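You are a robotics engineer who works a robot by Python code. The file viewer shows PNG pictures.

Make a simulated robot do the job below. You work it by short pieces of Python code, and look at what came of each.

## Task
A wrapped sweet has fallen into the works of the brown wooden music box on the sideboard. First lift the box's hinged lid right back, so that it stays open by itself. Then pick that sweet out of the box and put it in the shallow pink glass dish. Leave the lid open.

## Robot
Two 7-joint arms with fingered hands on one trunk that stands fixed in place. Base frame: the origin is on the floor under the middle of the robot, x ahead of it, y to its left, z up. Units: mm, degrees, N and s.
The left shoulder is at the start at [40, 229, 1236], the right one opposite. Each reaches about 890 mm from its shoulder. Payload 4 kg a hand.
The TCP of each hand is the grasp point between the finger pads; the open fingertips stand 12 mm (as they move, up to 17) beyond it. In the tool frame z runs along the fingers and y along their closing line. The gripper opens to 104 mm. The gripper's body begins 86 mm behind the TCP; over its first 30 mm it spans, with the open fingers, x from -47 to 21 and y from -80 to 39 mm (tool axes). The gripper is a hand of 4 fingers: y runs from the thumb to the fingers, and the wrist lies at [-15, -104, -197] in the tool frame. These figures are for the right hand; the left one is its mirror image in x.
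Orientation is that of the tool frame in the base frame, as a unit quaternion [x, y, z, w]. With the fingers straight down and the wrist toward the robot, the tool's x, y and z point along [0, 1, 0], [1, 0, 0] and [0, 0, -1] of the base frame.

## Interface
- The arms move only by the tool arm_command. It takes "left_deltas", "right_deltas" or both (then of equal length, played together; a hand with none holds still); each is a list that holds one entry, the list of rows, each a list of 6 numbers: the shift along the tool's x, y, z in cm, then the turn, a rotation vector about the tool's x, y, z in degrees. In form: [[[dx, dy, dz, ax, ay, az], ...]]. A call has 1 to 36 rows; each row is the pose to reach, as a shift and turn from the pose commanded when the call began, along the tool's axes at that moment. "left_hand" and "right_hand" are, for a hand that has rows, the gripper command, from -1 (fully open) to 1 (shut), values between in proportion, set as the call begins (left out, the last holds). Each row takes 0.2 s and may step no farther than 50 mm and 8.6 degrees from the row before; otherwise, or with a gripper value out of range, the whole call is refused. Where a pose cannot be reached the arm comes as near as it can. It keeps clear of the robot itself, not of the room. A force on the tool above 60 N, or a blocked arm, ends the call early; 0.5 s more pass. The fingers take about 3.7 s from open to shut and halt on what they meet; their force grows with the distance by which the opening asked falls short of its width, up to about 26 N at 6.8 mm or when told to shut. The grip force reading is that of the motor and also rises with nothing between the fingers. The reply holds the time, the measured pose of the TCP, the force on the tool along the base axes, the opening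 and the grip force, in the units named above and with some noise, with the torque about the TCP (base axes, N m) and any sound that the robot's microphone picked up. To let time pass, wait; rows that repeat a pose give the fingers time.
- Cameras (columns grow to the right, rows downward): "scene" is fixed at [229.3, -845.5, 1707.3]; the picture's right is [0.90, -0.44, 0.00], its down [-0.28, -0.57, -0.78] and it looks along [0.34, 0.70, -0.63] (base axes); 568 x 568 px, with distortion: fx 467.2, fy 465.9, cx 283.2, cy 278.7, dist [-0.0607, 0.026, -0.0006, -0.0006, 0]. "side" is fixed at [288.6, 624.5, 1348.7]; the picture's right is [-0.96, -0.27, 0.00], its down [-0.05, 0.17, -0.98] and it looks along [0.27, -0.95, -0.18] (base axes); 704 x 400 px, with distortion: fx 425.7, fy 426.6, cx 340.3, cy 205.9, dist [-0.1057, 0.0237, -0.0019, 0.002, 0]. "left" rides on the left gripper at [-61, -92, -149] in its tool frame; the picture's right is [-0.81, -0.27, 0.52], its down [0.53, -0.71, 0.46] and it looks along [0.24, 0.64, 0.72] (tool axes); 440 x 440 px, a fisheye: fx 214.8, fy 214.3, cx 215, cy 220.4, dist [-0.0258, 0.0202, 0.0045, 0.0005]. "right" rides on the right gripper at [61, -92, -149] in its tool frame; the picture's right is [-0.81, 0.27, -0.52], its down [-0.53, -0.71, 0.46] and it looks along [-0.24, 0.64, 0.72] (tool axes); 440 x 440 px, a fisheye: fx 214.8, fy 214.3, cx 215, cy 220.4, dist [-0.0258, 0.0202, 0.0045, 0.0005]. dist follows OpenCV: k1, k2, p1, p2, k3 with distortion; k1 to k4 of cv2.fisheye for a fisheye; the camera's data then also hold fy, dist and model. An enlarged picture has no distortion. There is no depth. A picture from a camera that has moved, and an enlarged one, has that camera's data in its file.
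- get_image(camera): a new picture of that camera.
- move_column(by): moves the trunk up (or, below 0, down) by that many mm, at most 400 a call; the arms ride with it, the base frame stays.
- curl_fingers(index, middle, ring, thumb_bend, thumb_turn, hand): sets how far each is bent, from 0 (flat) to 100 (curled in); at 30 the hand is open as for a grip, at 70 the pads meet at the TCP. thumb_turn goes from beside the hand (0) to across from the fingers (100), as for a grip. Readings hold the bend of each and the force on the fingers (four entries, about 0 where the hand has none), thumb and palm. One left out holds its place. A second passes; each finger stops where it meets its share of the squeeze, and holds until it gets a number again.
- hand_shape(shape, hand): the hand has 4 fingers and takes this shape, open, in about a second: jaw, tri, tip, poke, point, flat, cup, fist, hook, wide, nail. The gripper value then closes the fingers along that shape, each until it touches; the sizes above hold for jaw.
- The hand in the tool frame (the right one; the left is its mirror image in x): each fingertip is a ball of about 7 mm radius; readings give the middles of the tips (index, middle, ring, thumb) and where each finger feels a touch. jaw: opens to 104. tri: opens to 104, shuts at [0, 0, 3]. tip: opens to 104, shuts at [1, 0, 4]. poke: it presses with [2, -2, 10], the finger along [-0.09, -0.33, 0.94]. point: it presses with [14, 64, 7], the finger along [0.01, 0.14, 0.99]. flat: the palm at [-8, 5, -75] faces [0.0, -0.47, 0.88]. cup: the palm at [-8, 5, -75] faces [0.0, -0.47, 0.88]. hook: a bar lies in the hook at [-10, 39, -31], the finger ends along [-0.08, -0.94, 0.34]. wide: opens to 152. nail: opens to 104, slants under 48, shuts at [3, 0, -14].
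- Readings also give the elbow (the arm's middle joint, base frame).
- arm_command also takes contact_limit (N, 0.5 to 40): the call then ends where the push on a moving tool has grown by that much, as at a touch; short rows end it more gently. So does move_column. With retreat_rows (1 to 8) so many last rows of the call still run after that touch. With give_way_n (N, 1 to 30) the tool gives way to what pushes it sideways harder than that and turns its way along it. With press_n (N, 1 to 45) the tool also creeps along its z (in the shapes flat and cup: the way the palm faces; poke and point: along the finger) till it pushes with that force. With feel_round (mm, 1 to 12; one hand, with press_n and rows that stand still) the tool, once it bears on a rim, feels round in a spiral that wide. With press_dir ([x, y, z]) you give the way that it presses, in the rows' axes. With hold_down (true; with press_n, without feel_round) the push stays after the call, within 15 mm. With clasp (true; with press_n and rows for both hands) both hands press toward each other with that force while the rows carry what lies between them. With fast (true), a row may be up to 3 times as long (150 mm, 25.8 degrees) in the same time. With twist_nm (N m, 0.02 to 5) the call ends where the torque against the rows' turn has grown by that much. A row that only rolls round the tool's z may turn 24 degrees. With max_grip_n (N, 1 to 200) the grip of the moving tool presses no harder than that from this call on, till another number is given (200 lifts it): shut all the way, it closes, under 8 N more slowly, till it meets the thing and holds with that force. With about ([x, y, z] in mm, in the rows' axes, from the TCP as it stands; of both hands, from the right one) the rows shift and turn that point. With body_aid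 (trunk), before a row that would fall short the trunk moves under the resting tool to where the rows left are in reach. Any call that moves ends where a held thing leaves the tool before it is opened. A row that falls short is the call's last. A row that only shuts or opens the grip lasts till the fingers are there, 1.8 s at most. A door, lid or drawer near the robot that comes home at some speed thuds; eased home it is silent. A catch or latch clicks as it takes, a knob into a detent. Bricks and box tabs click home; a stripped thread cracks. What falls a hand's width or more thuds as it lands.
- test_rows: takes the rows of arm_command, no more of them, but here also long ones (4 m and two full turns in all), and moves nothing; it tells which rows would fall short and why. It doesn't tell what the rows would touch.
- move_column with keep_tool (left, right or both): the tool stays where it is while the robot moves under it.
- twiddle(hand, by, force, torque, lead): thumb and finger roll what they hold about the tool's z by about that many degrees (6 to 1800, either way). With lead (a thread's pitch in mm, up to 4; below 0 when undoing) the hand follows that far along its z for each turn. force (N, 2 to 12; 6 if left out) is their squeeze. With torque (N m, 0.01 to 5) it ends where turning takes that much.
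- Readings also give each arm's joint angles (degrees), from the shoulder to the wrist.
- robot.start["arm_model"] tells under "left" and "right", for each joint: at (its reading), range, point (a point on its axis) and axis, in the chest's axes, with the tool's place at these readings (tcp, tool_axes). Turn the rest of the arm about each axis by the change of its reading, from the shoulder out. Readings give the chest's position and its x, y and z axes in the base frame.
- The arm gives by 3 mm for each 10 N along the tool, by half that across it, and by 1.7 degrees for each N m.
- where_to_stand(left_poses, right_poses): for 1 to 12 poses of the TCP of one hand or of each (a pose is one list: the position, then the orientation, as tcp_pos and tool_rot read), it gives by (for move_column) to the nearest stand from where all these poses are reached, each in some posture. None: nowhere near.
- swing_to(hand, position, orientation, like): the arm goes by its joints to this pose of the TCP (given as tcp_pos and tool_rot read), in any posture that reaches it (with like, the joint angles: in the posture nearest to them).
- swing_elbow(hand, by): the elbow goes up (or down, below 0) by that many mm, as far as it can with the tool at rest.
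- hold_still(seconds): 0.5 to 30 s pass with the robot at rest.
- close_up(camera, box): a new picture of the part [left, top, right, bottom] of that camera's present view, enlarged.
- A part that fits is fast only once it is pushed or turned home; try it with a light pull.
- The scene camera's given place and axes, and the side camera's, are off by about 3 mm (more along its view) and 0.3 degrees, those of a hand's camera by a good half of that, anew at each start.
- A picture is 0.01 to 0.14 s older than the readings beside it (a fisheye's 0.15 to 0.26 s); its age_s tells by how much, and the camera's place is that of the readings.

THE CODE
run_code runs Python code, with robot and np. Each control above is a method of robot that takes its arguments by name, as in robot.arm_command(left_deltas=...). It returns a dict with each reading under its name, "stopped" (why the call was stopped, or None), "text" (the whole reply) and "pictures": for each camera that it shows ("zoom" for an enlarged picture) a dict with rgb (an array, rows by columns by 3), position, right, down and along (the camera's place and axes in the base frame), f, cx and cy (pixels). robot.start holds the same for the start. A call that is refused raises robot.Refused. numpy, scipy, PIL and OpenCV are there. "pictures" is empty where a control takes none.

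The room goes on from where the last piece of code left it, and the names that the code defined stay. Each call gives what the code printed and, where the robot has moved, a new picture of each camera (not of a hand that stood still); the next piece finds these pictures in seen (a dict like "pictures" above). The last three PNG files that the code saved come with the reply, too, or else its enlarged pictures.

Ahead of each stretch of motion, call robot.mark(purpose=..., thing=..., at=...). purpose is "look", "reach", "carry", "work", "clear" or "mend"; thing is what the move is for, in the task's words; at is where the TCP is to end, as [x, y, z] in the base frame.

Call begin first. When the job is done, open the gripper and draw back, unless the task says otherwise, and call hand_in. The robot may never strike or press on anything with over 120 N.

Request:
begin()

```text
The code runs in /workdir/runs/start0.
time: 0.0
left_tcp_pos: [451.0, 54.6, 1421.9]
left_tool_rot: [0.706, 0.708, 0.0, 0.001]
left_ft_force: [-0.1, -1.0, -0.2]
left_moment: [0.02, 0.02, 0.0]
left_width: 103.5
left_grip_force: 0.1
left_shape: jaw
left_bend: [30.0, 30.0, 30.0, 30.0, 97.0]
left_finger forces: [0.0, 0.0, 0.1, 0.0, 0.0, 0.1]
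left_fingertips: [[-6.2, 57.7, 2.9], [10.7, 59.5, 3.6], [28.6, 60.4, -0.4], [0.3, -59.2, 2.0]]
left_joint angles: [137.6, 24.8, -82.3, 92.2, -80.5, 101.5, -110.9]
left_elbow: [254.5, 347.0, 1478.4]
right_tcp_pos: [362.7, -272.6, 1369.1]
right_tool_rot: [0.707, 0.708, -0.001, 0.0]
right_ft_force: [0.6, 0.3, 0.4]
right_moment: [-0.01, -0.01, -0.01]
right_width: 103.7
right_grip_force: 0.1
right_shape: jaw
right_bend: [30.0, 30.0, 30.0, 30.0, 97.0]
right_finger forces: [0.0, 0.1, 0.0, 0.0, 0.0, 0.0]
right_fingertips: [[5.5, 57.9, 3.2], [-10.5, 59.0, 4.0], [-27.7, 58.8, 0.0], [-0.8, -59.3, 1.6]]
right_joint angles: [13.9, 129.5, 32.5, 119.1, -57.0, 75.6, -136.0]
right_elbow: [9.7, -483.5, 1465.1]
trunk travel left (down, up): [-441.0, 66.0]
chest position: [15.3, -0.3, 1241.2]
chest axes: [[0.9999, 0.0002, -0.0133], [-0.0002, 1.0, 0.0], [0.0133, 0.0, 0.9999]]
at 0 s; pictures: scene, right, left, side
```

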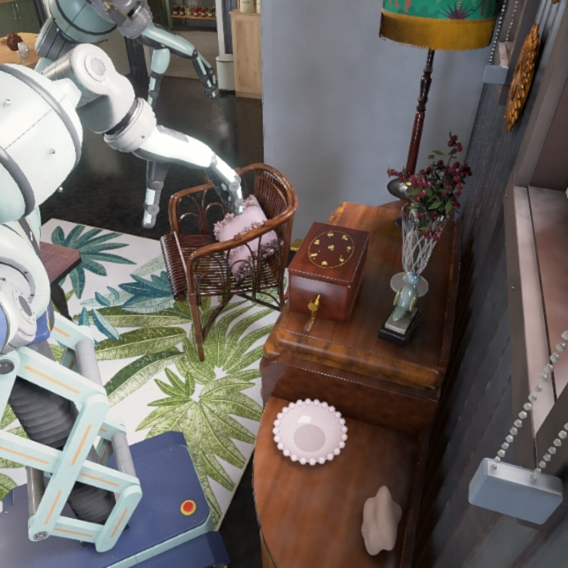

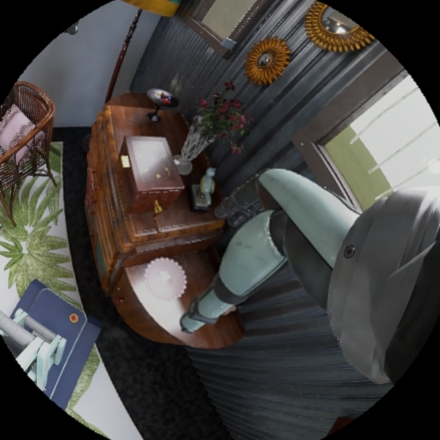

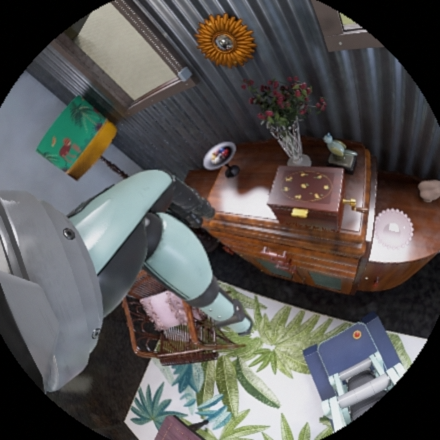

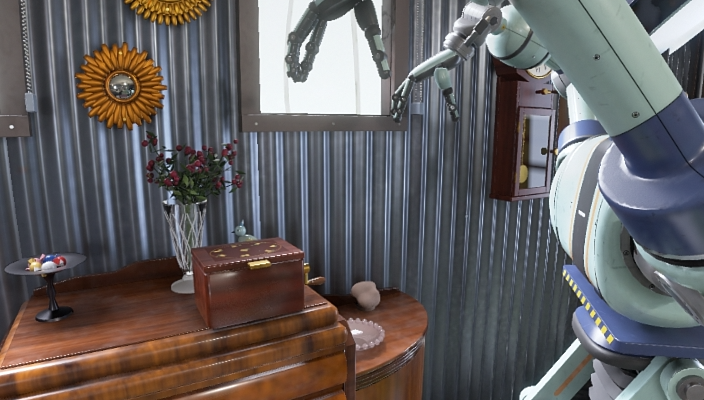

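```python
import numpy as np, cv2, json
from PIL import Image
print(robot.start.keys())
for k,p in robot.start['pictures'].items():
    print(k,{a:b for a,b in p.items() if a!='rgb'})
print(robot.start['arm_model'])
z1=robot.close_up(camera='scene',box=[265,200,405,340])
z2=robot.close_up(camera='side',box=[175,205,345,345])
z3=robot.close_up(camera='left',box=[255,140,375,260])
for z in (z1,z2,z3):
    p=z['pictures']['zoom'];print({a:b for a,b in p.items() if a!='rgb'},p['rgb'].shape)
```

```text
dict_keys(['stopped', 'text', 'time', 'left_tcp_pos', 'left_tool_rot', 'left_ft_force', 'left_moment', 'left_width', 'left_grip_force', 'left_shape', 'left_bend', 'left_finger forces', 'left_fingertips', 'left_joint angles', 'left_elbow', 'right_tcp_pos', 'right_tool_rot', 'right_ft_force', 'right_moment', 'right_width', 'right_grip_force', 'right_shape', 'right_bend', 'right_finger forces', 'right_fingertips', 'right_joint angles', 'right_elbow', 'trunk travel left (down, up)', 'chest position', 'chest axes', 'pictures', 'arm_model'])
scene {'position': array([ 229.3, -845.5, 1707.3]), 'right': array([ 0.8989, -0.4382,  0.    ]), 'down': array([-0.2758, -0.5657, -0.7772]), 'along': array([ 0.3406,  0.6986, -0.6293]), 'f': 467.2, 'cx': 283.2, 'cy': 278.7, 'fy': 465.9, 'dist': array([-0.0607,  0.026 , -0.0006, -0.0006,  0.    ]), 'model': 'radial', 'age_s': 0.094}
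right {'position': array([ 270.2, -210.5, 1519.5]), 'right': array([ 0.2761, -0.8084,  0.52  ]), 'down': array([-0.7114, -0.5356, -0.4551]), 'along': array([ 0.6463, -0.2443, -0.7229]), 'f': 214.8, 'cx': 215.0, 'cy': 220.4, 'fy': 214.3, 'dist': array([-0.0258,  0.0202,  0.0045,  0.0005]), 'model': 'fisheye', 'age_s': 0.19}
left {'position': array([ 358.8,   -7.8, 1569.1]), 'right': array([-0.2717, -0.8105, -0.519 ]), 'down': array([-0.7153,  0.5308, -0.4544]), 'along': array([ 0.6439,  0.2478, -0.724 ]), 'f': 214.8, 'cx': 215.0, 'cy': 220.4, 'fy': 214.3, 'dist': array([-0.0258,  0.0202,  0.0045,  0.0005]), 'model': 'fisheye', 'age_s': 0.206}
side {'position': array([ 288.6,  624.5, 1348.7]), 'right': array([-0.9621, -0.2727,  0.    ]), 'down': array([-0.0492,  0.1735, -0.9836]), 'along': array([ 0.2682, -0.9463, -0.1804]), 'f': 425.7, 'cx': 340.3, 'cy': 205.9, 'fy': 426.6, 'dist': array([-0.1057,  0.0237, -0.0019,  0.002 ,  0.    ]), 'model': 'radial', 'age_s': 0.072}
{'left': {'at': [137.63, 24.76, -82.27, 92.2, -80.47, 101.5, -110.92], 'range': [[-66.0, 170.0], [-23.0, 147.0], [-147.0, 147.0], [2.0, 144.0], [-164.0, 164.0], [-115.0, 115.0], [-172.0, 172.0]], 'point': [[23.6, 157.9, -4.3], [23.6, 228.9, -4.3], [85.9, 272.2, 65.9], [236.7, 345.8, 241.8], [270.5, 265.1, 300.6], [303.0, 68.8, 380.7], [337.3, 68.9, 337.7]], 'axis': [[0.0, -1.0, 0.0], [-0.7477, 0.0, 0.664], [-0.603, -0.4188, -0.679], [0.7784, -0.1222, -0.6158], [-0.1517, 0.9152, -0.3734], [0.7297, 0.3585, 0.5823], [-0.6231, -0.0021, 0.7821]], 'slides': [False, False, False, False, False, False, False], 'tcp': [412.8, 54.2, 186.3], 'tool_axes': [[-0.0024, 1.0, 0.0008], [0.9996, 0.0024, 0.0269], [0.0269, 0.0008, -0.9996]]}, 'right': {'at': [13.95, 129.52, 32.53, 119.07, -57.03, 75.64, -136.03], 'range': [[-66.0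, 170.0], [-23.0, 147.0], [-147.0, 147.0], [2.0, 144.0], [-164.0, 164.0], [-115.0, 115.0], [-172.0, 172.0]], 'point': [[23.6, -157.9, -4.3], [23.6, -228.9, -4.3], [6.9, -308.6, 59.3], [-10.4, -484.2, 226.5], [66.3, -431.7, 276.0], [216.3, -287.1, 327.2], [250.6, -287.1, 284.2]], 'axis': [[0.0, -1.0, 0.0], [-0.9672, 0.0, -0.2539], [-0.1616, -0.7714, 0.6155], [-0.6853, 0.5365, 0.4926], [0.6992, 0.6739, 0.2387], [-0.5439, 0.7181, -0.4341], [0.6229, -0.0011, -0.7823]], 'slides': [False, False, False, False, False, False, False], 'tcp': [326.0, -272.4, 132.8], 'tool_axes': [[-0.001, 1.0, -0.0022], [0.9996, 0.0011, 0.0267], [0.0267, -0.0022, -0.9996]]}}
{'position': array([ 229.3, -845.5, 1707.3]), 'right': array([ 0.8989, -0.4382,  0.    ]), 'down': array([-0.2758, -0.5657, -0.7772]), 'along': array([ 0.3406,  0.6986, -0.6293]), 'f': 1879.1, 'cx': 74.1, 'cy': 319.2, 'age_s': 0.094} (568, 568, 3)
{'position': array([ 288.6,  624.5, 1348.7]), 'right': array([-0.9621, -0.2727,  0.    ]), 'down': array([-0.0492,  0.1735, -0.9836]), 'along': array([ 0.2682, -0.9463, -0.1804]), 'f': 1170.9, 'cx': 580.1, 'cy': 2.4, 'age_s': 0.072} (397, 704, 3)
{'position': array([ 358.8,   -7.8, 1569.1]), 'right': array([-0.2717, -0.8105, -0.519 ]), 'down': array([-0.7153,  0.5308, -0.4544]), 'along': array([ 0.6439,  0.2478, -0.724 ]), 'f': 545.9, 'cx': -103.5, 'cy': 292.5, 'age_s': 0.206} (440, 440, 3)
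at 0 s; pictures: 002_zoom.png, 003_zoom.png, 004_zoom.png
```

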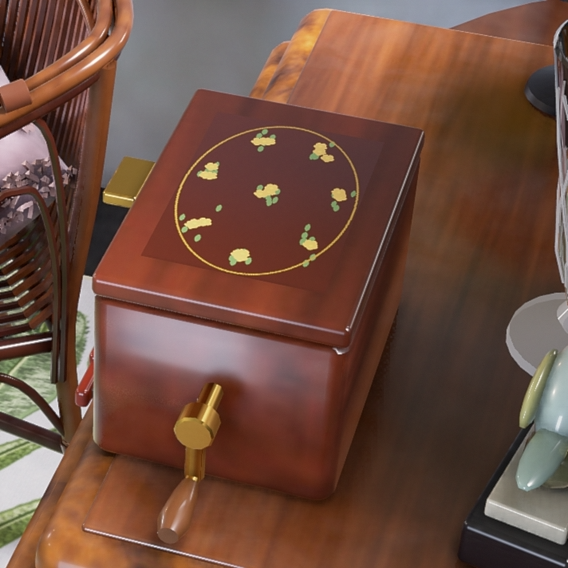

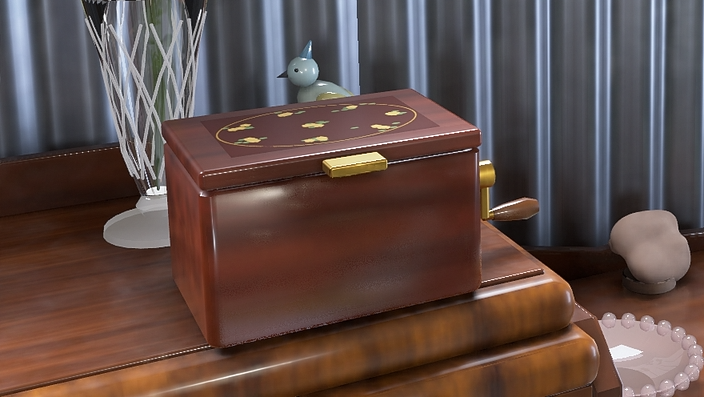

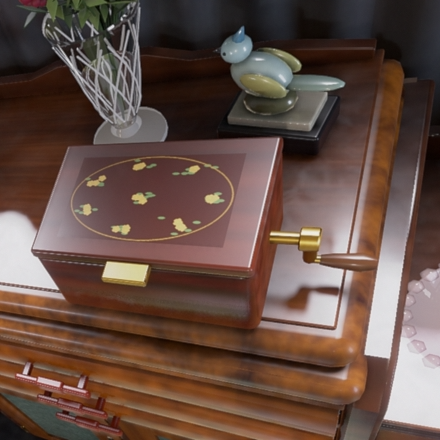

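```python
from scipy.spatial.transform import Rotation as R
np.set_printoptions(precision=1,suppress=True,linewidth=150)
def ray(p,uv):
    u,v=uv
    fy=p.get('fy',p['f'])
    K=np.array([[p['f'],0,p['cx']],[0,fy,p['cy']],[0,0,1.]])
    pt=np.array([[[u,v]]],float)
    m=p.get('model')
    if m=='fisheye': x,y=cv2.fisheye.undistortPoints(pt,K,np.array(p['dist'],float))[0,0]
    elif m=='radial': x,y=cv2.undistortPoints(pt,K,np.array(p['dist'],float))[0,0]
    else: x,y=(u-p['cx'])/p['f'],(v-p['cy'])/fy
    d=x*np.array(p['right'])+y*np.array(p['down'])+np.array(p['along'])
    return np.array(p['position'],float),d/np.linalg.norm(d)
def proj(p,P):
    P=np.atleast_2d(np.array(P,float))-p['position']
    c=np.stack([P@p['right'],P@p['down'],P@p['along']],1)
    fy=p.get('fy',p['f'])
    K=np.array([[p['f'],0,p['cx']],[0,fy,p['cy']],[0,0,1.]])
    m=p.get('model')
    if m=='fisheye': return cv2.fisheye.projectPoints(c[:,None,:],np.zeros(3),np.zeros(3),K,np.array(p['dist'],float))[0][:,0]
    return cv2.projectPoints(c,np.zeros(3),np.zeros(3),K,np.array(p['dist'],float) if m=='radial' else None)[0][:,0]
def tri(*obs):
    A=np.zeros((3,3));b=np.zeros(3);rs=[]
    for p,uv in obs:
        o,d=ray(p,uv);M=np.eye(3)-np.outer(d,d);A+=M;b+=M@o;rs.append((o,M))
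    X=np.linalg.solve(A,b)
    return X,np.array([np.linalg.norm(M@(X-o)) for o,M in rs])
def onz(p,uv,z):
    o,d=ray(p,uv);return o+d*(z-o[2])/d[2]
S,D,L=[z['pictures']['zoom'] for z in (z1,z2,z3)]
C={}
for n,a,b,c in [('FL',(198,89),(201,173),(32,250)),('BL',(424,130),(161,122),(68,146)),('BR',(349,335),(412,89),(282,138)),('FR',(92,281),(481,130),(254,270)),
  ('tabFL',(124,156),(330,167),(102,277)),('tabFR',(103,191),(387,160),(144,282)),('mid',(267,191),(315,125),(140,198))]:
    X,r=tri((S,a),(D,b),(L,c));C[n]=X;print(n,X,r)
print('bottom FR',tri((S,(97,448)),(D,(479,290)),(L,(255,329))))
za=robot.close_up(camera='scene',box=[260,380,360,480])
zb=robot.close_up(camera='side',box=[230,240,300,290])
zc=robot.close_up(camera='right',box=[105,115,225,235])
```

```text
FL [ 721.4   -5.8 1102. ] [1.3 1.8 1.5]
BL [ 819.5 -101.2 1101. ] [1.8 2.2 2.2]
BR [ 678.6 -241.7 1100.6] [2.1 2.8 2.4]
FR [ 581.  -145.7 1101.6] [1.9 2.3 1.5]
tabFL [ 650.7  -46.4 1099.4] [1.6 1.8 1.3]
tabFR [ 623.2  -73.2 1099.2] [1.  1.  1.2]
mid [ 702.1 -118.8 1104. ] [1.5 1.6 1.9]
bottom FR (array([ 584.9, -144.2,  978.2]), array([1.6, 1.8, 2.1]))
at 0 s; pictures: 005_zoom.png, 006_zoom.png, 007_zoom.png
```

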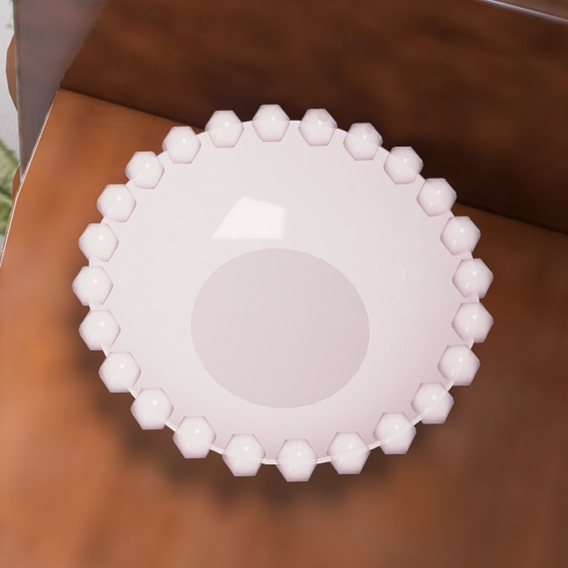

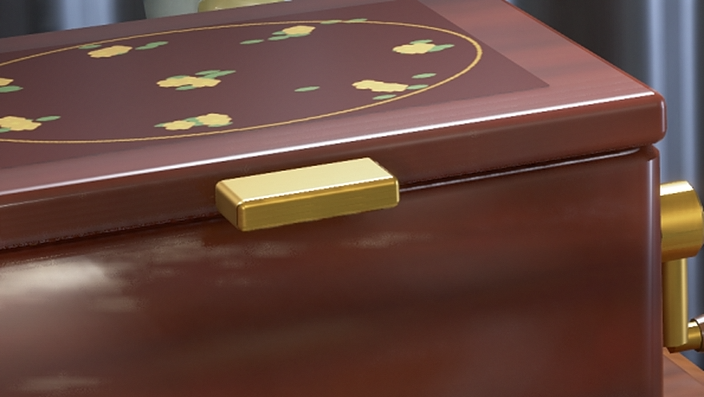

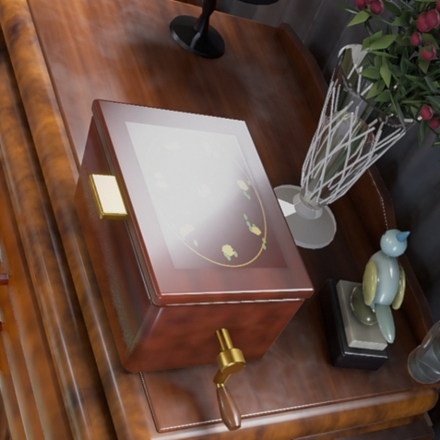

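```python
P0=robot.start['pictures']
sc,sd,lf,rt=P0['scene'],P0['side'],P0['left'],P0['right']
RZ=zc['pictures']['zoom']
for n,a,b,c,d in [('FL',(198,89),(201,173),(32,250),(94,99)),('BL',(424,130),(161,122),(68,146),(245,120)),('BR',(349,335),(412,89),(282,138),(314,290)),('FR',(92,281),(481,130),(254,270),(158,296)),
  ('tabFL',(124,156),(330,167),(102,277),(92,174)),('tabFR',(103,191),(387,160),(144,282),(104,213))]:
    X,r=tri((S,a),(D,b),(L,c),(RZ,d));C[n]=X;print(n,X,r)
print('vase base',tri((sc,(409,284)),(sd,(188,286)),(lf,(299,161)),(rt,(182,165))))
print('vase top',tri((sc,(424,213)),(sd,(185,203))))
print('bird head',tri((D,(303,70)),(L,(236,48)),(RZ,(394,242))))
print('dish',tri((sc,(310,431)),(lf,(393,228)),(rt,(166,278))))
z4=robot.close_up(camera='scene',box=[350,120,500,300])
z5=robot.close_up(camera='side',box=[120,120,280,300])
z6=robot.close_up(camera='left',box=[235,65,345,175])
```

```text
FL [ 721.    -4.4 1102.6] [2.7 1.6 1.2 2.7]
BL [ 819.2  -99.9 1101.7] [3.3 2.1 1.6 3. ]
BR [ 679.  -239.9 1101.5] [4.  2.5 1.9 4.1]
FR [ 581.3 -143.9 1102.5] [3.8 1.8 1.2 3.8]
tabFL [ 650.8  -45.8 1099.9] [2.4 1.4 1.1 1.8]
tabFR [ 623.4  -72.6 1099.8] [1.8 1.1 0.9 2.1]
vase base (array([ 896.7, -190.7,  979.9]), array([4.3, 2.8, 5.8, 1.9]))
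vase top (array([ 890.9, -190.7, 1181.2]), array([0.1, 0.1]))
bird head (array([ 800.4, -280.8, 1102.9]), array([0.5, 1.5, 1.6]))
dish (array([ 535.4, -357.1,  823.8]), array([4.8, 2.2, 6.3]))
at 0 s; pictures: 008_zoom.png, 009_zoom.png, 010_zoom.png
```

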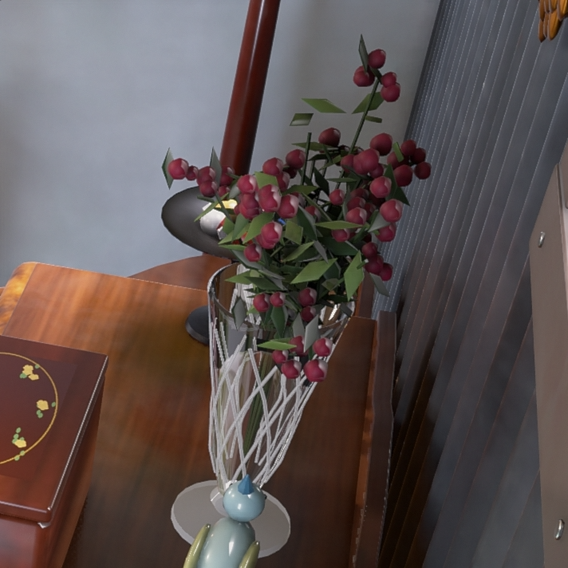

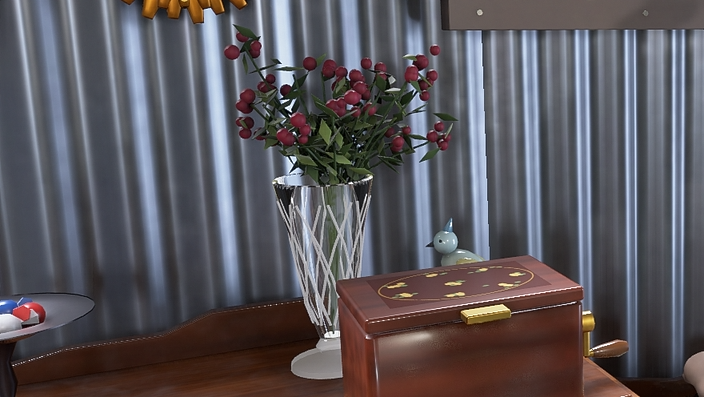

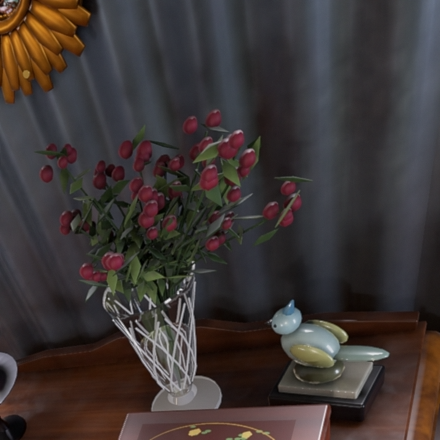

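```python
S2,D2,L2=[z['pictures']['zoom'] for z in (z4,z5,z6)]
print('A',tri((S2,(305,358)),(D2,(438,135)),(L2,(285,205))))
print('B',tri((S2,(265,195)),(D2,(420,70)),(L2,(232,150))))
print('C',tri((S2,(200,175)),(D2,(295,130)),(L2,(100,268))))
print('D',tri((S2,(270,235)),(D2,(424,95)),(L2,(240,170))))
print('E',tri((S2,(268,302)),(D2,(398,140)),(L2,(215,240))))
# box frame
cen=(C['FL']+C['BL']+C['BR']+C['FR'])/4
v=(C['BL']+C['BR']-C['FL']-C['FR'])/2; w=(C['FL']+C['BL']-C['FR']-C['BR'])/2
print(cen,np.linalg.norm(v),np.linalg.norm(w),np.degrees(np.arctan2(v[1],v[0])),np.degrees(np.arctan2(w[1],w[0])))
ang=np.radians(-44.8)
V=np.array([np.cos(ang),np.sin(ang),0]);W=np.array([-np.sin(ang),np.cos(ang),0]);Z=np.array([0,0,1.])
O=np.array([cen[0],cen[1],0])
def tobox(P): P=np.array(P)-O; return np.array([P@V,P@W,P@Z]).T
def frombox(b): return O+b[0]*V+b[1]*W+b[2]*Z
for k in C: print(k,tobox(C[k]))
print('vase',tobox([891,-191,1181]),'bird',tobox([800,-281,1103]))
def onv(p,uv,vv):
    o,d=ray(p,uv);return tobox(o+d*(vv-(o-O)@V)/(d@V))
def onw(p,uv,ww):
    o,d=ray(p,uv);return tobox(o+d*(ww-(o-O)@W)/(d@W))
B=zb['pictures']['zoom']
for n,uv in [('tab top FL',(240,203)),('tab bot FL',(242,232)),('tab top FR',(398,179)),('tab bot FR',(399,207))]: print(n,onv(B,uv,-88))
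for n,uv in [('tab top BL',(216,181)),('tab bot BL',(216,208)),('tab top BR',(370,157)),('lid top',(500,112)),('lid bot',(500,168)),('box top',(500,176))]: print(n,onv(B,uv,-70))
print('bottom',onv(D,(218,349),-70),onv(D,(478,292),-70))
```

```text
A (array([ 814.1, -299.5, 1218.1]), array([2.2, 3.5, 2.1]))
B (array([ 804. , -250.2, 1301.3]), array([3.7, 3.4, 2.5]))
C (array([ 864.6, -130.4, 1248.8]), array([ 7.2,  9.1, 11. ]))
D (array([ 807.4, -257.7, 1276.5]), array([4.4, 6.1, 2.8]))
E (array([ 831.1, -241.4, 1220.2]), array([1.3, 2.1, 2.2]))
[ 700.1 -122.  1102.1] 136.97013233637225 197.77648372001448 -44.33309853965675 44.95727174255351
FL [ -68.1   98.1 1102.6]
BL [  68.9   99.6 1101.7]
BR [  68.1  -98.5 1101.5]
FR [ -68.9  -99.2 1102.5]
tabFL [ -88.7   19.3 1099.9]
tabFR [ -89.2  -19.  1099.8]
mid [  -0.8    3.7 1104. ]
vase [ 184.    85.5 1181. ] bird [ 182.9  -42.4 1103. ]
tab top FL [ -88.    18.4 1100.4]
tab bot FL [ -88.    18.2 1093.2]
tab top FR [ -88.   -20.5 1100. ]
tab bot FR [ -88.   -20.6 1093. ]
tab top BL [ -70.    18.6 1100.7]
tab bot BL [ -70.    18.9 1094. ]
tab top BR [ -70.   -19.9 1100.6]
lid top [ -70.   -54.1 1107. ]
lid bot [ -70.   -53.7 1092.5]
box top [ -70.   -53.7 1090.4]
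bottom [-70.   94.5 982.1] [-70.  -94.4 980.6]
at 0 s; pictures: none, as the robot has not moved
```

```python
from scipy.optimize import least_squares
AM=robot.start['arm_model']
st=robot.start
def fk(hand,q,chest=None,axes=None):
    m=AM[hand];chest=np.array(st['chest position'] if chest is None else chest);A=np.array(st['chest axes'] if axes is None else axes).T
    Rm=np.eye(3);t=np.zeros(3);pts=[]
    for i in range(7):
        p=np.array(m['point'][i]);a=np.array(m['axis'][i]);a=a/np.linalg.norm(a)
        pts.append(Rm@p+t)
        r=R.from_rotvec(a*np.radians(q[i]-m['at'][i])).as_matrix()
        t=Rm@(p-r@p)+t;Rm=Rm@r
    tcp=Rm@np.array(m['tcp'])+t;T=Rm@np.array(m['tool_axes']).T
    return chest+A@tcp,A@T,chest+np.array(pts)@A.T
for h in('left','right'):
    p,T,pts=fk(h,st[h+'_joint angles']);print(p,R.from_matrix(T).as_quat().round(3).tolist(),pts[3],pts[5], (pts[5]-p)@T)
def ik(hand,P,Rt,q0,dz=0):
    m=AM[hand];lo,hi=np.array(m['range']).T
    ch=np.array(st['chest position'])+[0,0,dz]
    def f(q):
        p,T,_=fk(hand,q,ch)
        return np.r_[p-P,np.degrees(R.from_matrix(T@Rt.T).as_rotvec())*4,0.01*(q-q0)]
    s=least_squares(f,np.clip(q0,lo+3.1,hi-3.1),bounds=(lo+3,hi-3))
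    return s.x,np.linalg.norm(s.fun[:6])
def ori(pitch,yaw=0,roll=0):
    # pitch 0: fingers along V, fingers' side up; 90: straight down. yaw about base z; roll about tool z
    z=V*np.cos(np.radians(pitch))-Z*np.sin(np.radians(pitch));y=V*np.sin(np.radians(pitch))+Z*np.cos(np.radians(pitch));x=np.cross(y,z)
    return R.from_euler('z',yaw,degrees=True).as_matrix()@np.stack([x,y,z],1)@R.from_euler('z',roll,degrees=True).as_matrix()
HV,HZ=70,1090
def lidpt(th,r=152,h=6.5,w=0):
    t=np.radians(th);return frombox([HV-r*np.cos(t)+h*np.sin(t),w,HZ+r*np.sin(t)+h*np.cos(t)])
def pose(P,Rt): return [float(a) for a in np.r_[P,R.from_matrix(Rt).as_quat()]]
for h in('left','right'):
  for th,pi in [(0,0),(0,15),(0,30),(50,30),(90,45),(105,30),(105,45),(105,60),(105,75),(105,90)]:
    P=lidpt(th);Rt=ori(pi)
    q,e=ik(h,P,Rt,np.array(st[h+'_joint angles']))
    r=robot.where_to_stand(**{h+'_poses':[pose(P,Rt)]})
    print(h,th,pi,q,round(e,1),fk(h,q)[2][3],r['text'][:100].replace('\n',' '))
```

```text
[ 430.9   54.4 1421.8] [0.706, 0.708, 0.005, 0.005] [ 255.2  345.8 1479.6] [ 323.7   68.9 1617.7] [  15.  -104.5 -197.3]
[ 343.2 -272.5 1369.1] [0.707, 0.708, 0.004, 0.005] [   8.2 -484.6 1467.7] [ 236.4 -287.4 1565.1] [ -15.  -104.5 -197.2]
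left 0 0 [  36.1   11.   -44.2   77.8 -157.1  -29.3 -169. ] 0.0 [258.2 273.5 973. ] by: -100.0
left 0 15 [  37.4   15.5  -43.8   89.1 -153.9   -5.9 -169. ] 0.0 [261.5 300.3 981.8] by: 0.0
left 0 30 [  45.4   20.6  -49.4   95.2 -161.    14.2 -152.5] 0.0 [ 288.   328.2 1018.4] by: 0.0
left 50 30 [  67.    16.7  -58.8   85.9 -161.    19.  -137.6] 0.0 [ 355.7  302.5 1119.3] by: 0.0
left 90 45 [  96.8   -0.   -89.5   47.7  -99.    13.3 -166.1] 0.0 [ 380.9  198.1 1277.8] by: 0.0
left 105 30 [  91.9   -8.9  -94.4   31.6 -114.5   -9.  -150.3] 0.0 [ 374.4  145.5 1245.3] by: None
left 105 45 [  98.    -8.3  -97.    35.5  -90.     8.6 -169. ] 16.8 [ 372.6  148.8 1279.5] by: None
left 105 60 [ 101.1  -11.   -94.4   32.6  -90.    24.8 -169. ] 38.9 [ 365.6  133.3 1298. ] by: None
left 105 75 [ 103.3  -13.6  -92.7   29.4  -90.    37.9 -169. ] 68.1 [ 358.   117.8 1310.5] by: None
left 105 90 [ 104.9  -15.7  -91.5   26.9  -90.    48.7 -169. ] 102.2 [ 351.6  106.1 1318.9] by: None
right 0 0 [ -63.   144.    58.9  124.3 -161.    97.7  -68.8] 248.5 [ 308.1 -410.5 1356.1] by: -200.0
right 0 15 [ -63.   144.    57.3  123.8 -161.    94.6  -64.4] 213.5 [ 308.2 -410.9 1355.2] by: -200.0
right 0 30 [ -63.   144.    55.4  123.2 -161.    90.6  -59.6] 187.7 [ 308.3 -411.3 1354.4] by: -100.0
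right 50 30 [ -63.   144.    64.6  114.5 -161.    92.5  -71.4] 142.5 [ 307.6 -409.3 1358.8] by: 0.0
right 90 45 [ -63.   144.    67.1   98.3 -150.7   80.9  -76.8] 112.0 [ 307.4 -408.9 1360. ] by: 0.0
right 105 30 [ -63.   144.    61.3   96.3 -161.    78.9  -74.6] 119.6 [ 307.9 -410.  1357.2] by: 0.0
right 105 45 [ -63.   144.    64.3   93.6 -151.2   76.   -76.7] 111.1 [ 307.7 -409.4 1358.6] by: 0.0
right 105 60 [ -63.   144.    68.4   88.8 -137.    73.2  -82. ] 108.2 [ 307.2 -408.7 1360.7] by: 0.0
right 105 75 [ -63.   144.    71.4   83.1 -122.6   71.3  -88.1] 110.4 [ 306.8 -408.2 1362.1] by: None
right 105 90 [ -63.   144.    73.1   77.  -108.2   70.5  -94.2] 117.4 [ 306.6 -408.  1363. ] by: None
at 0 s; pictures: scene, side
```

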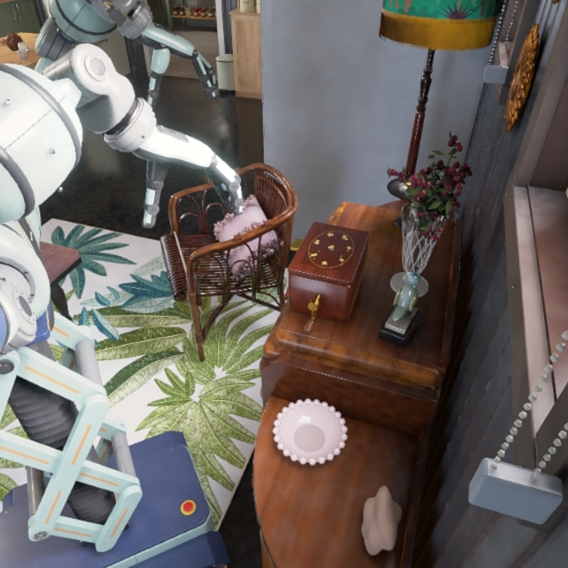

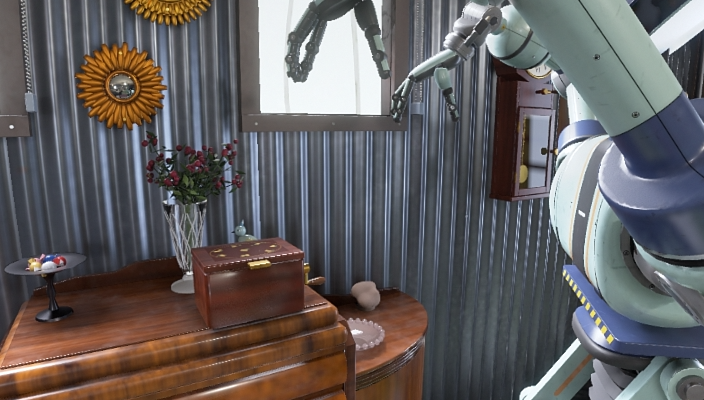

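```python
def tips(r,h):
    T=R.from_quat(r[h+'_tool_rot']).as_matrix();return np.array(r[h+'_tcp_pos'])+np.array(r[h+'_fingertips'])@T.T
def draw(p,pts,name,col=(255,0,0),sc_=1):
    im=np.ascontiguousarray(p['rgb']).copy()
    if sc_!=1: im=cv2.resize(im,None,fx=sc_,fy=sc_,interpolation=cv2.INTER_CUBIC)
    for uv in proj(p,pts): cv2.circle(im,tuple(int(round((a+.5)*sc_-.5)) for a in uv),3,col,1)
    Image.fromarray(im).save(name)
pts=np.vstack([tips(st,'left'),tips(st,'right'),fk('left',st['left_joint angles'])[2],fk('right',st['right_joint angles'])[2]])
a=robot.close_up(camera='side',box=[270,0,520,140])['pictures']['zoom']
b=robot.close_up(camera='scene',box=[40,0,280,240])['pictures']['zoom']
draw(a,pts,'a.png');draw(b,pts,'b.png');draw(lf,tips(st,'left'),'c.png',sc_=2)
```

```text
at 0 s; pictures: a.png, b.png, c.png
```

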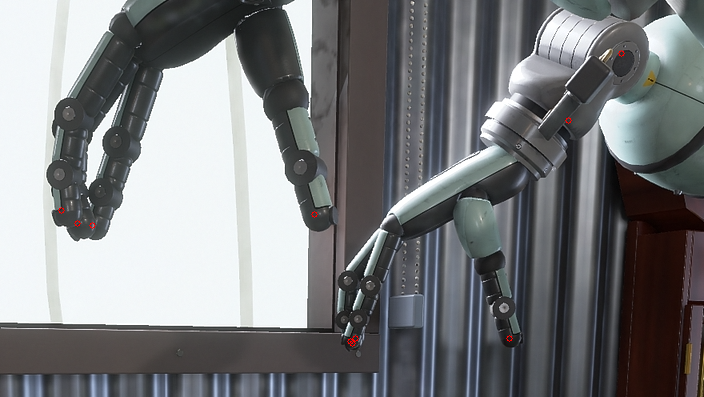

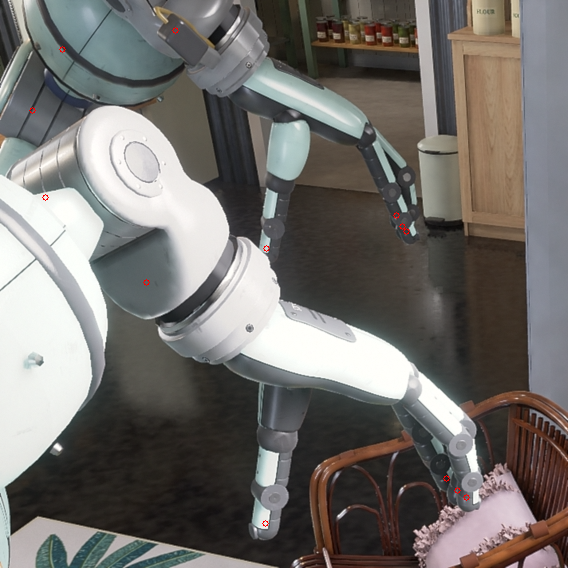

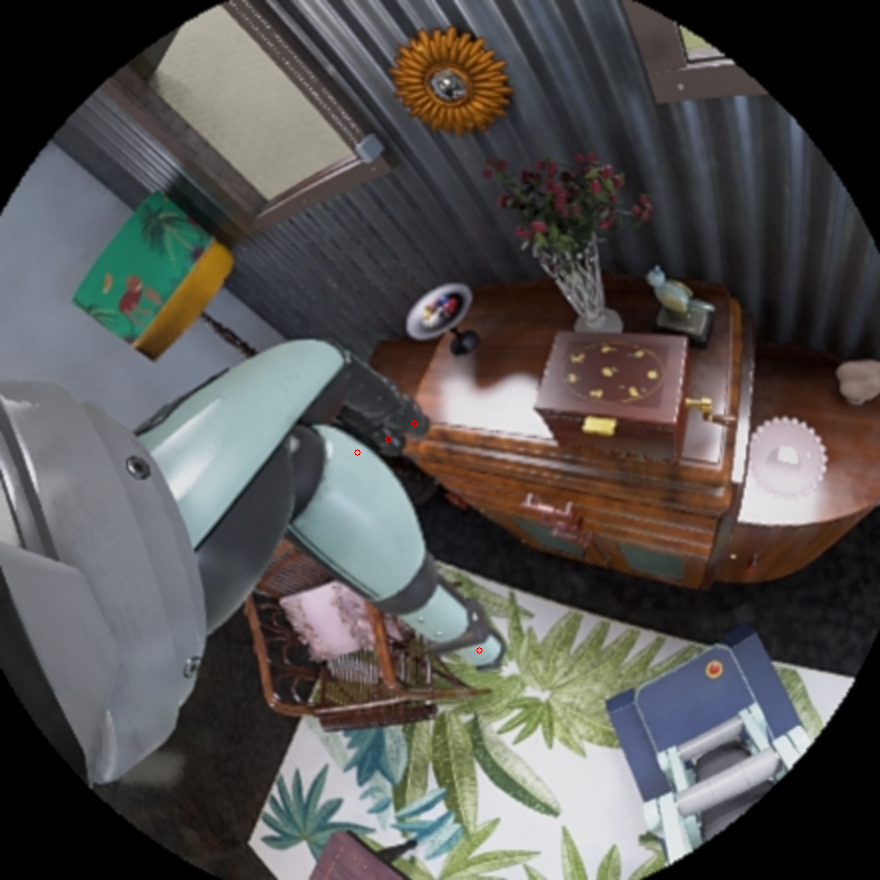

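```python
def ori2(pitch,yaw):  # yaw about the closing line, toward +W
    return ori(pitch)@R.from_euler('y',yaw,degrees=True).as_matrix()
print(ori2(0,45)[:,2].round(2).tolist())
lo,hi=np.array(AM['right']['range']).T
rng=np.random.default_rng(0)
OFF=np.array([20,0,0.])
def track(path,q,dz=0):
    qs=[];es=[]
    for P,Rt in path:
        q,e=ik('right',P-OFF,Rt,q,dz);qs.append(q);es.append(e)
    return np.array(qs),np.array(es)
q_start=np.array(st['right_joint angles'])
for yaw in (20,30,40,50):
    path=[(lidpt(0)-70*ori2(15,yaw)[:,2],ori2(15,yaw))]+[(lidpt(th),ori2(15+40*th/105,yaw)) for th in (0,25,50,75,105,115)]
    sols=[]
    for k in range(25):
        q0=q_start if k==0 else rng.uniform(lo,hi)
        qs,es=track(path,q0)
        if es.max()<1: sols.append((np.minimum(qs-lo,hi-qs).min(),qs,k))
    sols.sort(key=lambda s:-s[0])
    print('yaw',yaw,len(sols))
    for m,qs,k in sols[:3]+[s for s in sols if s[2]==0]:
        print('  ',k,round(m),qs[0],qs[-2],fk('right',qs[0])[2][3],fk('right',qs[-2])[2][3])
```

```text
[1.0, 0.0, 0.0]
yaw 20 11
   22 23 [ 31.6   3.1 -58.4 102.9 -81.7 -85.2  70.6] [ 63.2   0.8 -18.7  79.  -28.2 -80.8  51.2] [ 233.3 -221.9  950.7] [ 359.5 -224.2 1107.1]
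   11 18 [ 41.3   7.9 -68.8 102.9 -73.3 -96.6  73.1] [ 66.4   7.9 -29.1  79.  -19.6 -84.2  59. ] [ 274.8 -248.4  984.4] [ 364.1 -262.  1123.5]
   20 9 [  31.5    3.1  -58.3  102.9   98.2   85.1 -109.4] [  63.2    0.7  -18.6   79.   151.7   80.8 -128.9] [ 232.9 -221.7  950.4] [ 359.4 -223.9 1106.9]
yaw 30 14
   24 28 [ 37.3  14.7 -66.6 110.6 -71.9 -87.3  78.7] [ 63.3  13.2 -29.7  85.1 -12.6 -78.2  64.9] [ 254.8 -289.3  973.2] [ 353.5 -293.3 1108. ]
   7 18 [ 17.2   0.8 -44.6 110.6 -87.  -61.5  73.8] [ 57.7  -2.8  -9.   85.1 -26.8 -71.9  47. ] [ 161.3 -212.7  913.6] [ 345.6 -207.8 1078.2]
   17 11 [  13.1   -3.6  -40.   110.6   89.1   54.9 -106.3] [  57.2   -6.5   -4.6   85.1  150.3   70.  -136.9] [ 139.1 -187.8  908.2] [ 342.9 -187.8 1077. ]
yaw 40 18
   21 28 [ 29.2  19.3 -58.7 115.9 -73.  -72.   84.7] [ 59.3  16.6 -27.6  89.3  -8.  -69.8  69. ] [ 215.5 -318.4  952.9] [ 340.  -314.2 1089.2]
   9 28 [ 32.9  21.2 -62.8 116.  -71.  -76.1  86. ] [ 60.8  19.1 -31.2  89.3  -6.2 -70.2  72.3] [ 230.3 -328.6  966.2] [ 340.2 -327.1 1097.9]
   3 28 [ 16.5   9.4 -44.2 116.  -80.4 -55.4  80.3] [ 55.4   7.  -15.4  89.3 -14.3 -67.7  57.2] [ 157.2 -264.6  913.5] [ 337.9 -263.1 1066.2]
yaw 50 5
   14 25 [ 45.7  33.5 -77.6 118.8 -64.6 -79.9 102.4] [ 68.5  34.3 -51.6  91.7   2.6 -60.2  96.8] [ 260.9 -394.3 1029.1] [ 323.2 -403.5 1144.9]
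   3 25 [ 28.7  27.5 -58.1 118.8 -71.2 -64.1  95.7] [ 59.3  25.8 -34.7  91.7  -1.5 -60.3  82.2] [ 205.6 -365.1  965.8] [ 324.9 -363.3 1095.9]
   18 25 [ 24.8  25.1 -53.5 118.8 -72.7 -59.7  94.1] [ 57.6  23.4 -31.   91.7  -2.4 -60.2  78.7] [ 190.7 -353.1  951.7] [ 325.1 -351.7 1086.1]
at 0 s; pictures: none, as the robot has not moved
```

```python
from scipy.spatial.transform import Slerp
cmdP=np.array(st['right_tcp_pos']);cmdR=R.from_quat(st['right_tool_rot']).as_matrix()
def rows(path,P0=None,R0=None):
    P0=cmdP if P0 is None else P0;R0=cmdR if R0 is None else R0
    return [[[float(a) for a in np.r_[R0.T@(P-P0)/10,np.degrees(R.from_matrix(R0.T@Rt).as_rotvec())]] for P,Rt in path]]
for yaw in (30,40,50):
    path=[(lidpt(0)-90*ori2(15,yaw)[:,2],ori2(15,yaw))]+[(lidpt(th),ori2(15+40*th/105,yaw)) for th in (0,25,50,75,105,115)]
    print(yaw,robot.test_rows(right_deltas=rows(path))['text'])
```

```text
30 right hand would fall short: row 1, 2, 3, 4, 5, 6, 7 (row 1: joint 4 at its end (1 is at the shoulder); short by 242.0 mm and 49.0 degrees; another posture of the arm reaches the last pose; with body_aid the robot looks for a place from which the rows are in reach)
right fingertips at the last pose, as now bent (base frame): [[838.0, -251.0, 1256.0], [832.0, -265.0, 1248.0], [822.0, -279.0, 1244.0], [763.0, -186.0, 1193.0]]
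40 right hand would fall short: row 1, 2, 3, 4, 5, 6, 7 (row 1: joint 4 at its end (1 is at the shoulder); short by 248.0 mm and 52.0 degrees; another posture of the arm reaches the last pose; with body_aid the robot looks for a place from which the rows are in reach)
right fingertips at the last pose, as now bent (base frame): [[837.0, -251.0, 1257.0], [833.0, -264.0, 1247.0], [825.0, -278.0, 1240.0], [764.0, -185.0, 1193.0]]
50 right hand would fall short: row 1, 2, 3, 4, 5, 6, 7 (row 1: joint 4 at its end (1 is at the shoulder); short by 246.0 mm and 52.0 degrees; another posture of the arm reaches the last pose; with body_aid the robot looks for a place from which the rows are in reach)
right fingertips at the last pose, as now bent (base frame): [[836.0, -251.0, 1257.0], [835.0, -263.0, 1246.0], [829.0, -277.0, 1237.0], [764.0, -185.0, 1193.0]]
at 0 s; pictures: scene, side
```

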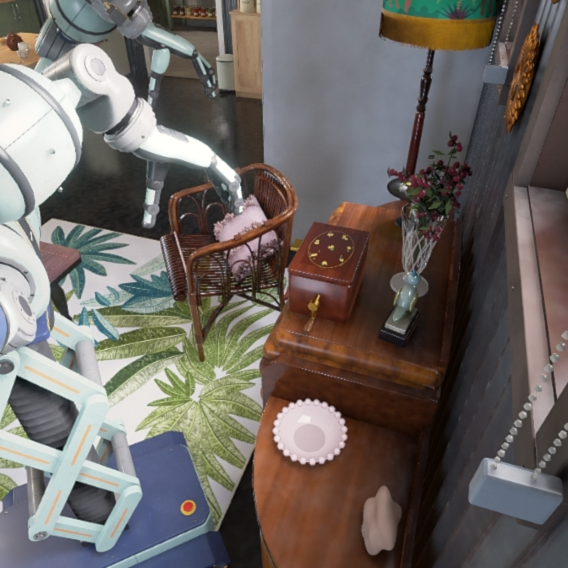

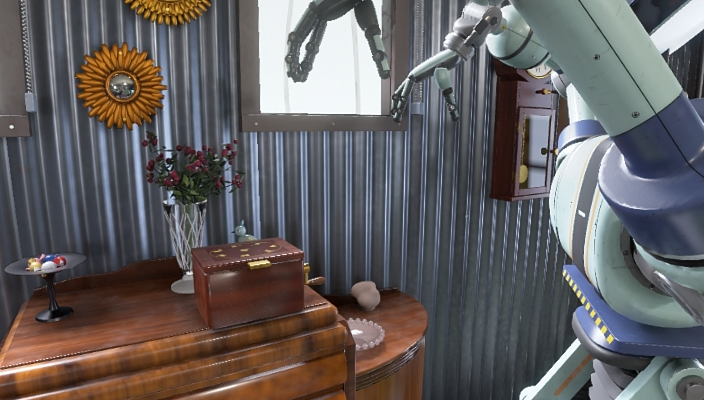

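```python
YAW=35;P_0=15;P_1=55
R0_=ori2(P_0,YAW)
Ppre=lidpt(0)-95*R0_[:,2]+[0,0,5]
print(Ppre,tobox(Ppre))
for seed in ([20,25,-55,125,-75,-65,85],[10,30,-45,125,-75,-55,95],[29,21,-60,116,108,73,-95]):
    qA,e=ik('right',Ppre-OFF,R0_,np.array(seed,float));print(qA,e)
    for s in np.linspace(0,1,11):
        p,T,pts=fk('right',q_start+(qA-q_start)*s)
        print('  ',round(s,1),p+OFF,'dev',round(np.linalg.norm(np.cross(p+OFF-cmdP,Ppre-cmdP))/np.linalg.norm(Ppre-cmdP)),'wrist',pts[5],'elbow',pts[3])
qA,e=ik('right',Ppre-OFF,R0_,np.array([20,25,-55,125,-75,-65,85.]))
path=[(lidpt(th),ori2(15+40*th/105,YAW)) for th in (0,25,50,75,105,115)]+[(frombox([-20,0,1260]),ori(75,30)),(frombox([0,0,1040]),ori(90,0)),(frombox([0,0,1040]),ori(90,45)),(frombox([0,0,1040]),ori(90,90)),(frombox([0,0,1140]),ori(90,45)),(np.array([535,-357,1100]),ori(80,30)),(np.array([535,-357,830]),ori(80,30))]
qs,es=track(path,qA);print(np.c_[qs,es])
```

```text
[ 550.2  -49.9 1121.6] [-157.2  -54.5 1121.6]
[ 23.9  12.1 -55.4 118.  -78.1 -72.1  75.1] 0.0007448169504575633
   0.0 [ 363.2 -272.5 1369.1] dev 0 wrist [ 236.4 -287.4 1565.1] elbow [   8.2 -484.6 1467.7]
   0.1 [ 417.7 -271.1 1363.3] dev 45 wrist [ 267.5 -362.1 1520.8] elbow [  21.9 -528.3 1409.3]
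   0.2 [ 468.2 -277.8 1363.7] dev 92 wrist [ 299.2 -416.6 1456.2] elbow [  39.2 -558.1 1343.3]
   0.3 [ 513.2 -293.4 1358.6] dev 136 wrist [ 330.1 -445.4 1378. ] elbow [  59.6 -572.5 1273.1]
   0.4 [ 551.6 -311.1 1338.7] dev 173 wrist [ 358.2 -445.3 1294.1] elbow [  82.1 -570.6 1202. ]
   0.5 [ 582.3 -319.5 1300.8] dev 199 wrist [ 380.6 -416.4 1213.1] elbow [ 105.8 -552.5 1133.6]
   0.6 [ 603.6 -308.  1249.8] dev 207 wrist [ 394.6 -361.4 1142.7] elbow [ 129.3 -519.2 1071.2]
   0.7 [ 613.2 -270.6 1195.9] dev 192 wrist [ 397.1 -285.9 1089.4] elbow [ 151.1 -472.3 1017.8]
   0.8 [ 608.6 -209.1 1151.1] dev 151 wrist [ 385.9 -197.4 1057.2] elbow [ 169.9 -414.3  975.5]
   0.9 [ 587.8 -131.5 1125.1] dev 84 wrist [ 359.6 -104.4 1047.9] elbow [ 184.4 -348.   946.3]
   1.0 [ 550.2  -49.9 1121.6] dev 0 wrist [ 317.8  -15.7 1060.4] elbow [ 193.5 -276.7  930.9]
[ 18.5   8.  -49.8 118.  -81.3 -65.   73.7] 0.001337844236858826
   0.0 [ 363.2 -272.5 1369.1] dev 0 wrist [ 236.4 -287.4 1565.1] elbow [   8.2 -484.6 1467.7]
   0.1 [ 417.4 -272.  1360.8] dev 45 wrist [ 268.5 -362.4 1519.9] elbow [  23.9 -529.4 1407.6]
   0.2 [ 467.7 -278.4 1357.5] dev 90 wrist [ 300.9 -417.  1453.9] elbow [  42.1 -559.4 1339.3]
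   0.3 [ 512.7 -292.6 1348.7] dev 133 wrist [ 331.7 -445.9 1373.9] elbow [  62.2 -573.  1266.2]
   0.4 [ 550.9 -308.1 1325.9] dev 169 wrist [ 358.8 -446.  1288.2] elbow [  83.1 -569.3 1192.2]
   0.5 [ 581.  -314.5 1286.7] dev 194 wrist [ 379.6 -417.1 1205.3] elbow [ 103.9 -548.6 1121. ]
   0.6 [ 601.4 -301.8 1235.7] dev 202 wrist [ 391.7 -362.2 1133.5] elbow [ 123.4 -511.9 1056.2]
   0.7 [ 610.  -264.5 1183.2] dev 187 wrist [ 392.9 -286.6 1079.7] elbow [ 140.4 -461.2 1001.1]
   0.8 [ 604.9 -204.2 1141.2] dev 146 wrist [ 381.4 -197.9 1048.6] elbow [ 153.9 -399.1  958.2]
   0.9 [ 585.  -128.7 1119.2] dev 82 wrist [ 356.3 -104.6 1042.3] elbow [ 163.  -328.9  929.6]
   1.0 [ 550.2  -49.9 1121.6] dev 0 wrist [ 317.8  -15.7 1060.4] elbow [ 166.9 -254.1  916.3]
[  29.2   15.3  -60.8  118.   104.9   78.5 -103.3] 0.00046447258347152
   0.0 [ 363.2 -272.5 1369.1] dev 0 wrist [ 236.4 -287.4 1565.1] elbow [   8.2 -484.6 1467.7]
   0.1 [ 334.  -259.4 1328.7] dev 47 wrist [ 266.5 -362.2 1521.6] elbow [  20.  -527.5 1410.6]
   0.2 [ 306.7 -239.5 1322. ] dev 77 wrist [ 297.6 -416.7 1458. ] elbow [  36.4 -557.1 1346.4]
   0.3 [ 290.3 -233.1 1341. ] dev 87 wrist [ 328.6 -445.3 1381.1] elbow [  57.  -572.  1278.3]
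   0.4 [ 293.4 -249.3 1367.3] dev 71 wrist [ 357.6 -444.9 1298.8] elbow [  81.1 -571.4 1209.8]
   0.5 [ 321.1 -282.1 1380.1] dev 29 wrist [ 381.5 -415.5 1219.4] elbow [ 107.3 -555.3 1144. ]
   0.6 [ 372.7 -313.  1364.6] dev 39 wrist [ 396.9 -360.1 1150.4] elbow [ 134.4 -524.5 1084.1]
   0.7 [ 439.4 -317.9 1318.1] dev 93 wrist [ 400.6 -284.4 1097.7] elbow [ 160.5 -480.7 1032.7]
   0.8 [ 505.  -277.3 1250.3] dev 117 wrist [ 389.6 -195.9 1065. ] elbow [ 184.2 -425.8  992. ]
   0.9 [ 548.5 -184.6 1178.7] dev 89 wrist [ 362.2 -103.5 1053.1] elbow [ 203.6 -362.8  963.4]
   1.0 [ 550.2  -49.9 1121.6] dev 0 wrist [ 317.8  -15.8 1060.3] elbow [ 217.5 -294.4  947.7]
[[  30.8   12.   -51.4  101.2  -75.7  -65.9   87.5    0. ]
 [  36.5    9.4  -45.2  108.1  -57.8  -69.6   73.7    0. ]
 [  44.3    7.9  -37.   107.8  -41.3  -73.9   65.5    0. ]
 [  51.7    7.9  -28.7  101.2  -27.6  -75.3   61.7    0. ]
 [  58.5    9.   -20.6   87.4  -15.1  -72.7   59.7    0. ]
 [  60.2    9.4  -18.5   82.1  -11.8  -71.    59.2    0. ]
 [  75.1    1.4  -27.2   83.8    1.4 -109.7   33.9    0. ]
 [  60.7   -2.5  -28.6   67.7  -10.1 -108.5   60.7    0. ]
 [  55.9    7.3  -26.    80.1   14.6  -94.1   23.9    0. ]
 [  59.3    9.6  -19.5   68.9   42.5  -89.6  -23.1    0. ]
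 [  66.3    3.8  -21.5   77.2   13.9 -103.3   20.4    0. ]
 [  33.5   29.6    3.2  125.2   20.4 -112.    21.3    0. ]
 [   1.    22.8    1.3  111.1    7.   -67.    22.5    0. ]]
at 0 s; pictures: none, as the robot has not moved
```

```python
def boxdist(P):
    b=np.atleast_2d(tobox(P));d=np.maximum(np.abs(b-[0,0,1040])-[70,100,64],0);return np.linalg.norm(d,axis=1).min()
handpts=np.array([[6,59,3],[0,-60,2],[-28,60,0],[0,0,0],[61,-92,-149],[0,-45,-110]])
for Pe,pi in [([520,-130,1230],25),([520,-100,1200],20),([500,-100,1200],20),([510,-140,1220],15),([500,-160,1240],15)]:
    Pe=np.array(Pe,float);Re=ori2(pi,YAW)
    qA,e=ik('right',Pe-OFF,Re,np.array([25,25,-55,125,-65,-75,75.]));print(Pe,qA,round(e,1))
    out=[]
    for s in np.linspace(0,1,21):
        p,T,pts=fk('right',q_start+(qA-q_start)*s)
        out.append([np.linalg.norm(np.cross(p+OFF-cmdP,Pe-cmdP))/np.linalg.norm(Pe-cmdP),boxdist(p+OFF+handpts@T.T),p[2]])
    out=np.array(out);print('   dev',out[:,0].max().round(),'box',out[:,1].min().round(),'zmin',out[:,2].min().round(),'wrist',pts[5],'elbow',pts[3])
```

```text
[ 520. -130. 1230.] [ 36.2  18.1 -46.8 140.3 -50.1 -89.   55.5] 0.0
   dev 145.0 box 103.0 zmin 1230.0 wrist [ 281.9  -90.1 1200. ] elbow [ 253.  -315.2  979. ]
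[ 520. -100. 1200.] [ 31.7  17.1 -52.7 135.4 -61.2 -83.1  60.2] 0.0
   dev 149.0 box 72.0 zmin 1200.0 wrist [ 284.3  -62.4 1154.2] elbow [ 231.3 -307.   960. ]
[ 500. -100. 1200.] [ 30.1  16.7 -54.1 138.4 -63.3 -84.4  58.2] 0.0
   dev 140.0 box 88.0 zmin 1200.0 wrist [ 264.3  -62.4 1154.2] elbow [ 223.2 -304.3  953.8]
[ 510. -140. 1220.] [ 31.6  25.6 -50.  140.8 -58.7 -80.7  60.5] 0.0
   dev 126.0 box 99.0 zmin 1220.0 wrist [ 277.6 -105.7 1158.7] elbow [ 223.4 -357.   973.5]
[ 500. -160. 1240.] [  54.5   37.3  -69.8  141.   -52.5 -100.2   73. ] 17.5
   dev 150.0 box 105.0 zmin 1237.0 wrist [ 283.2 -112.4 1169.3] elbow [ 282.2 -415.2 1075.9]
at 0 s; pictures: none, as the robot has not moved
```

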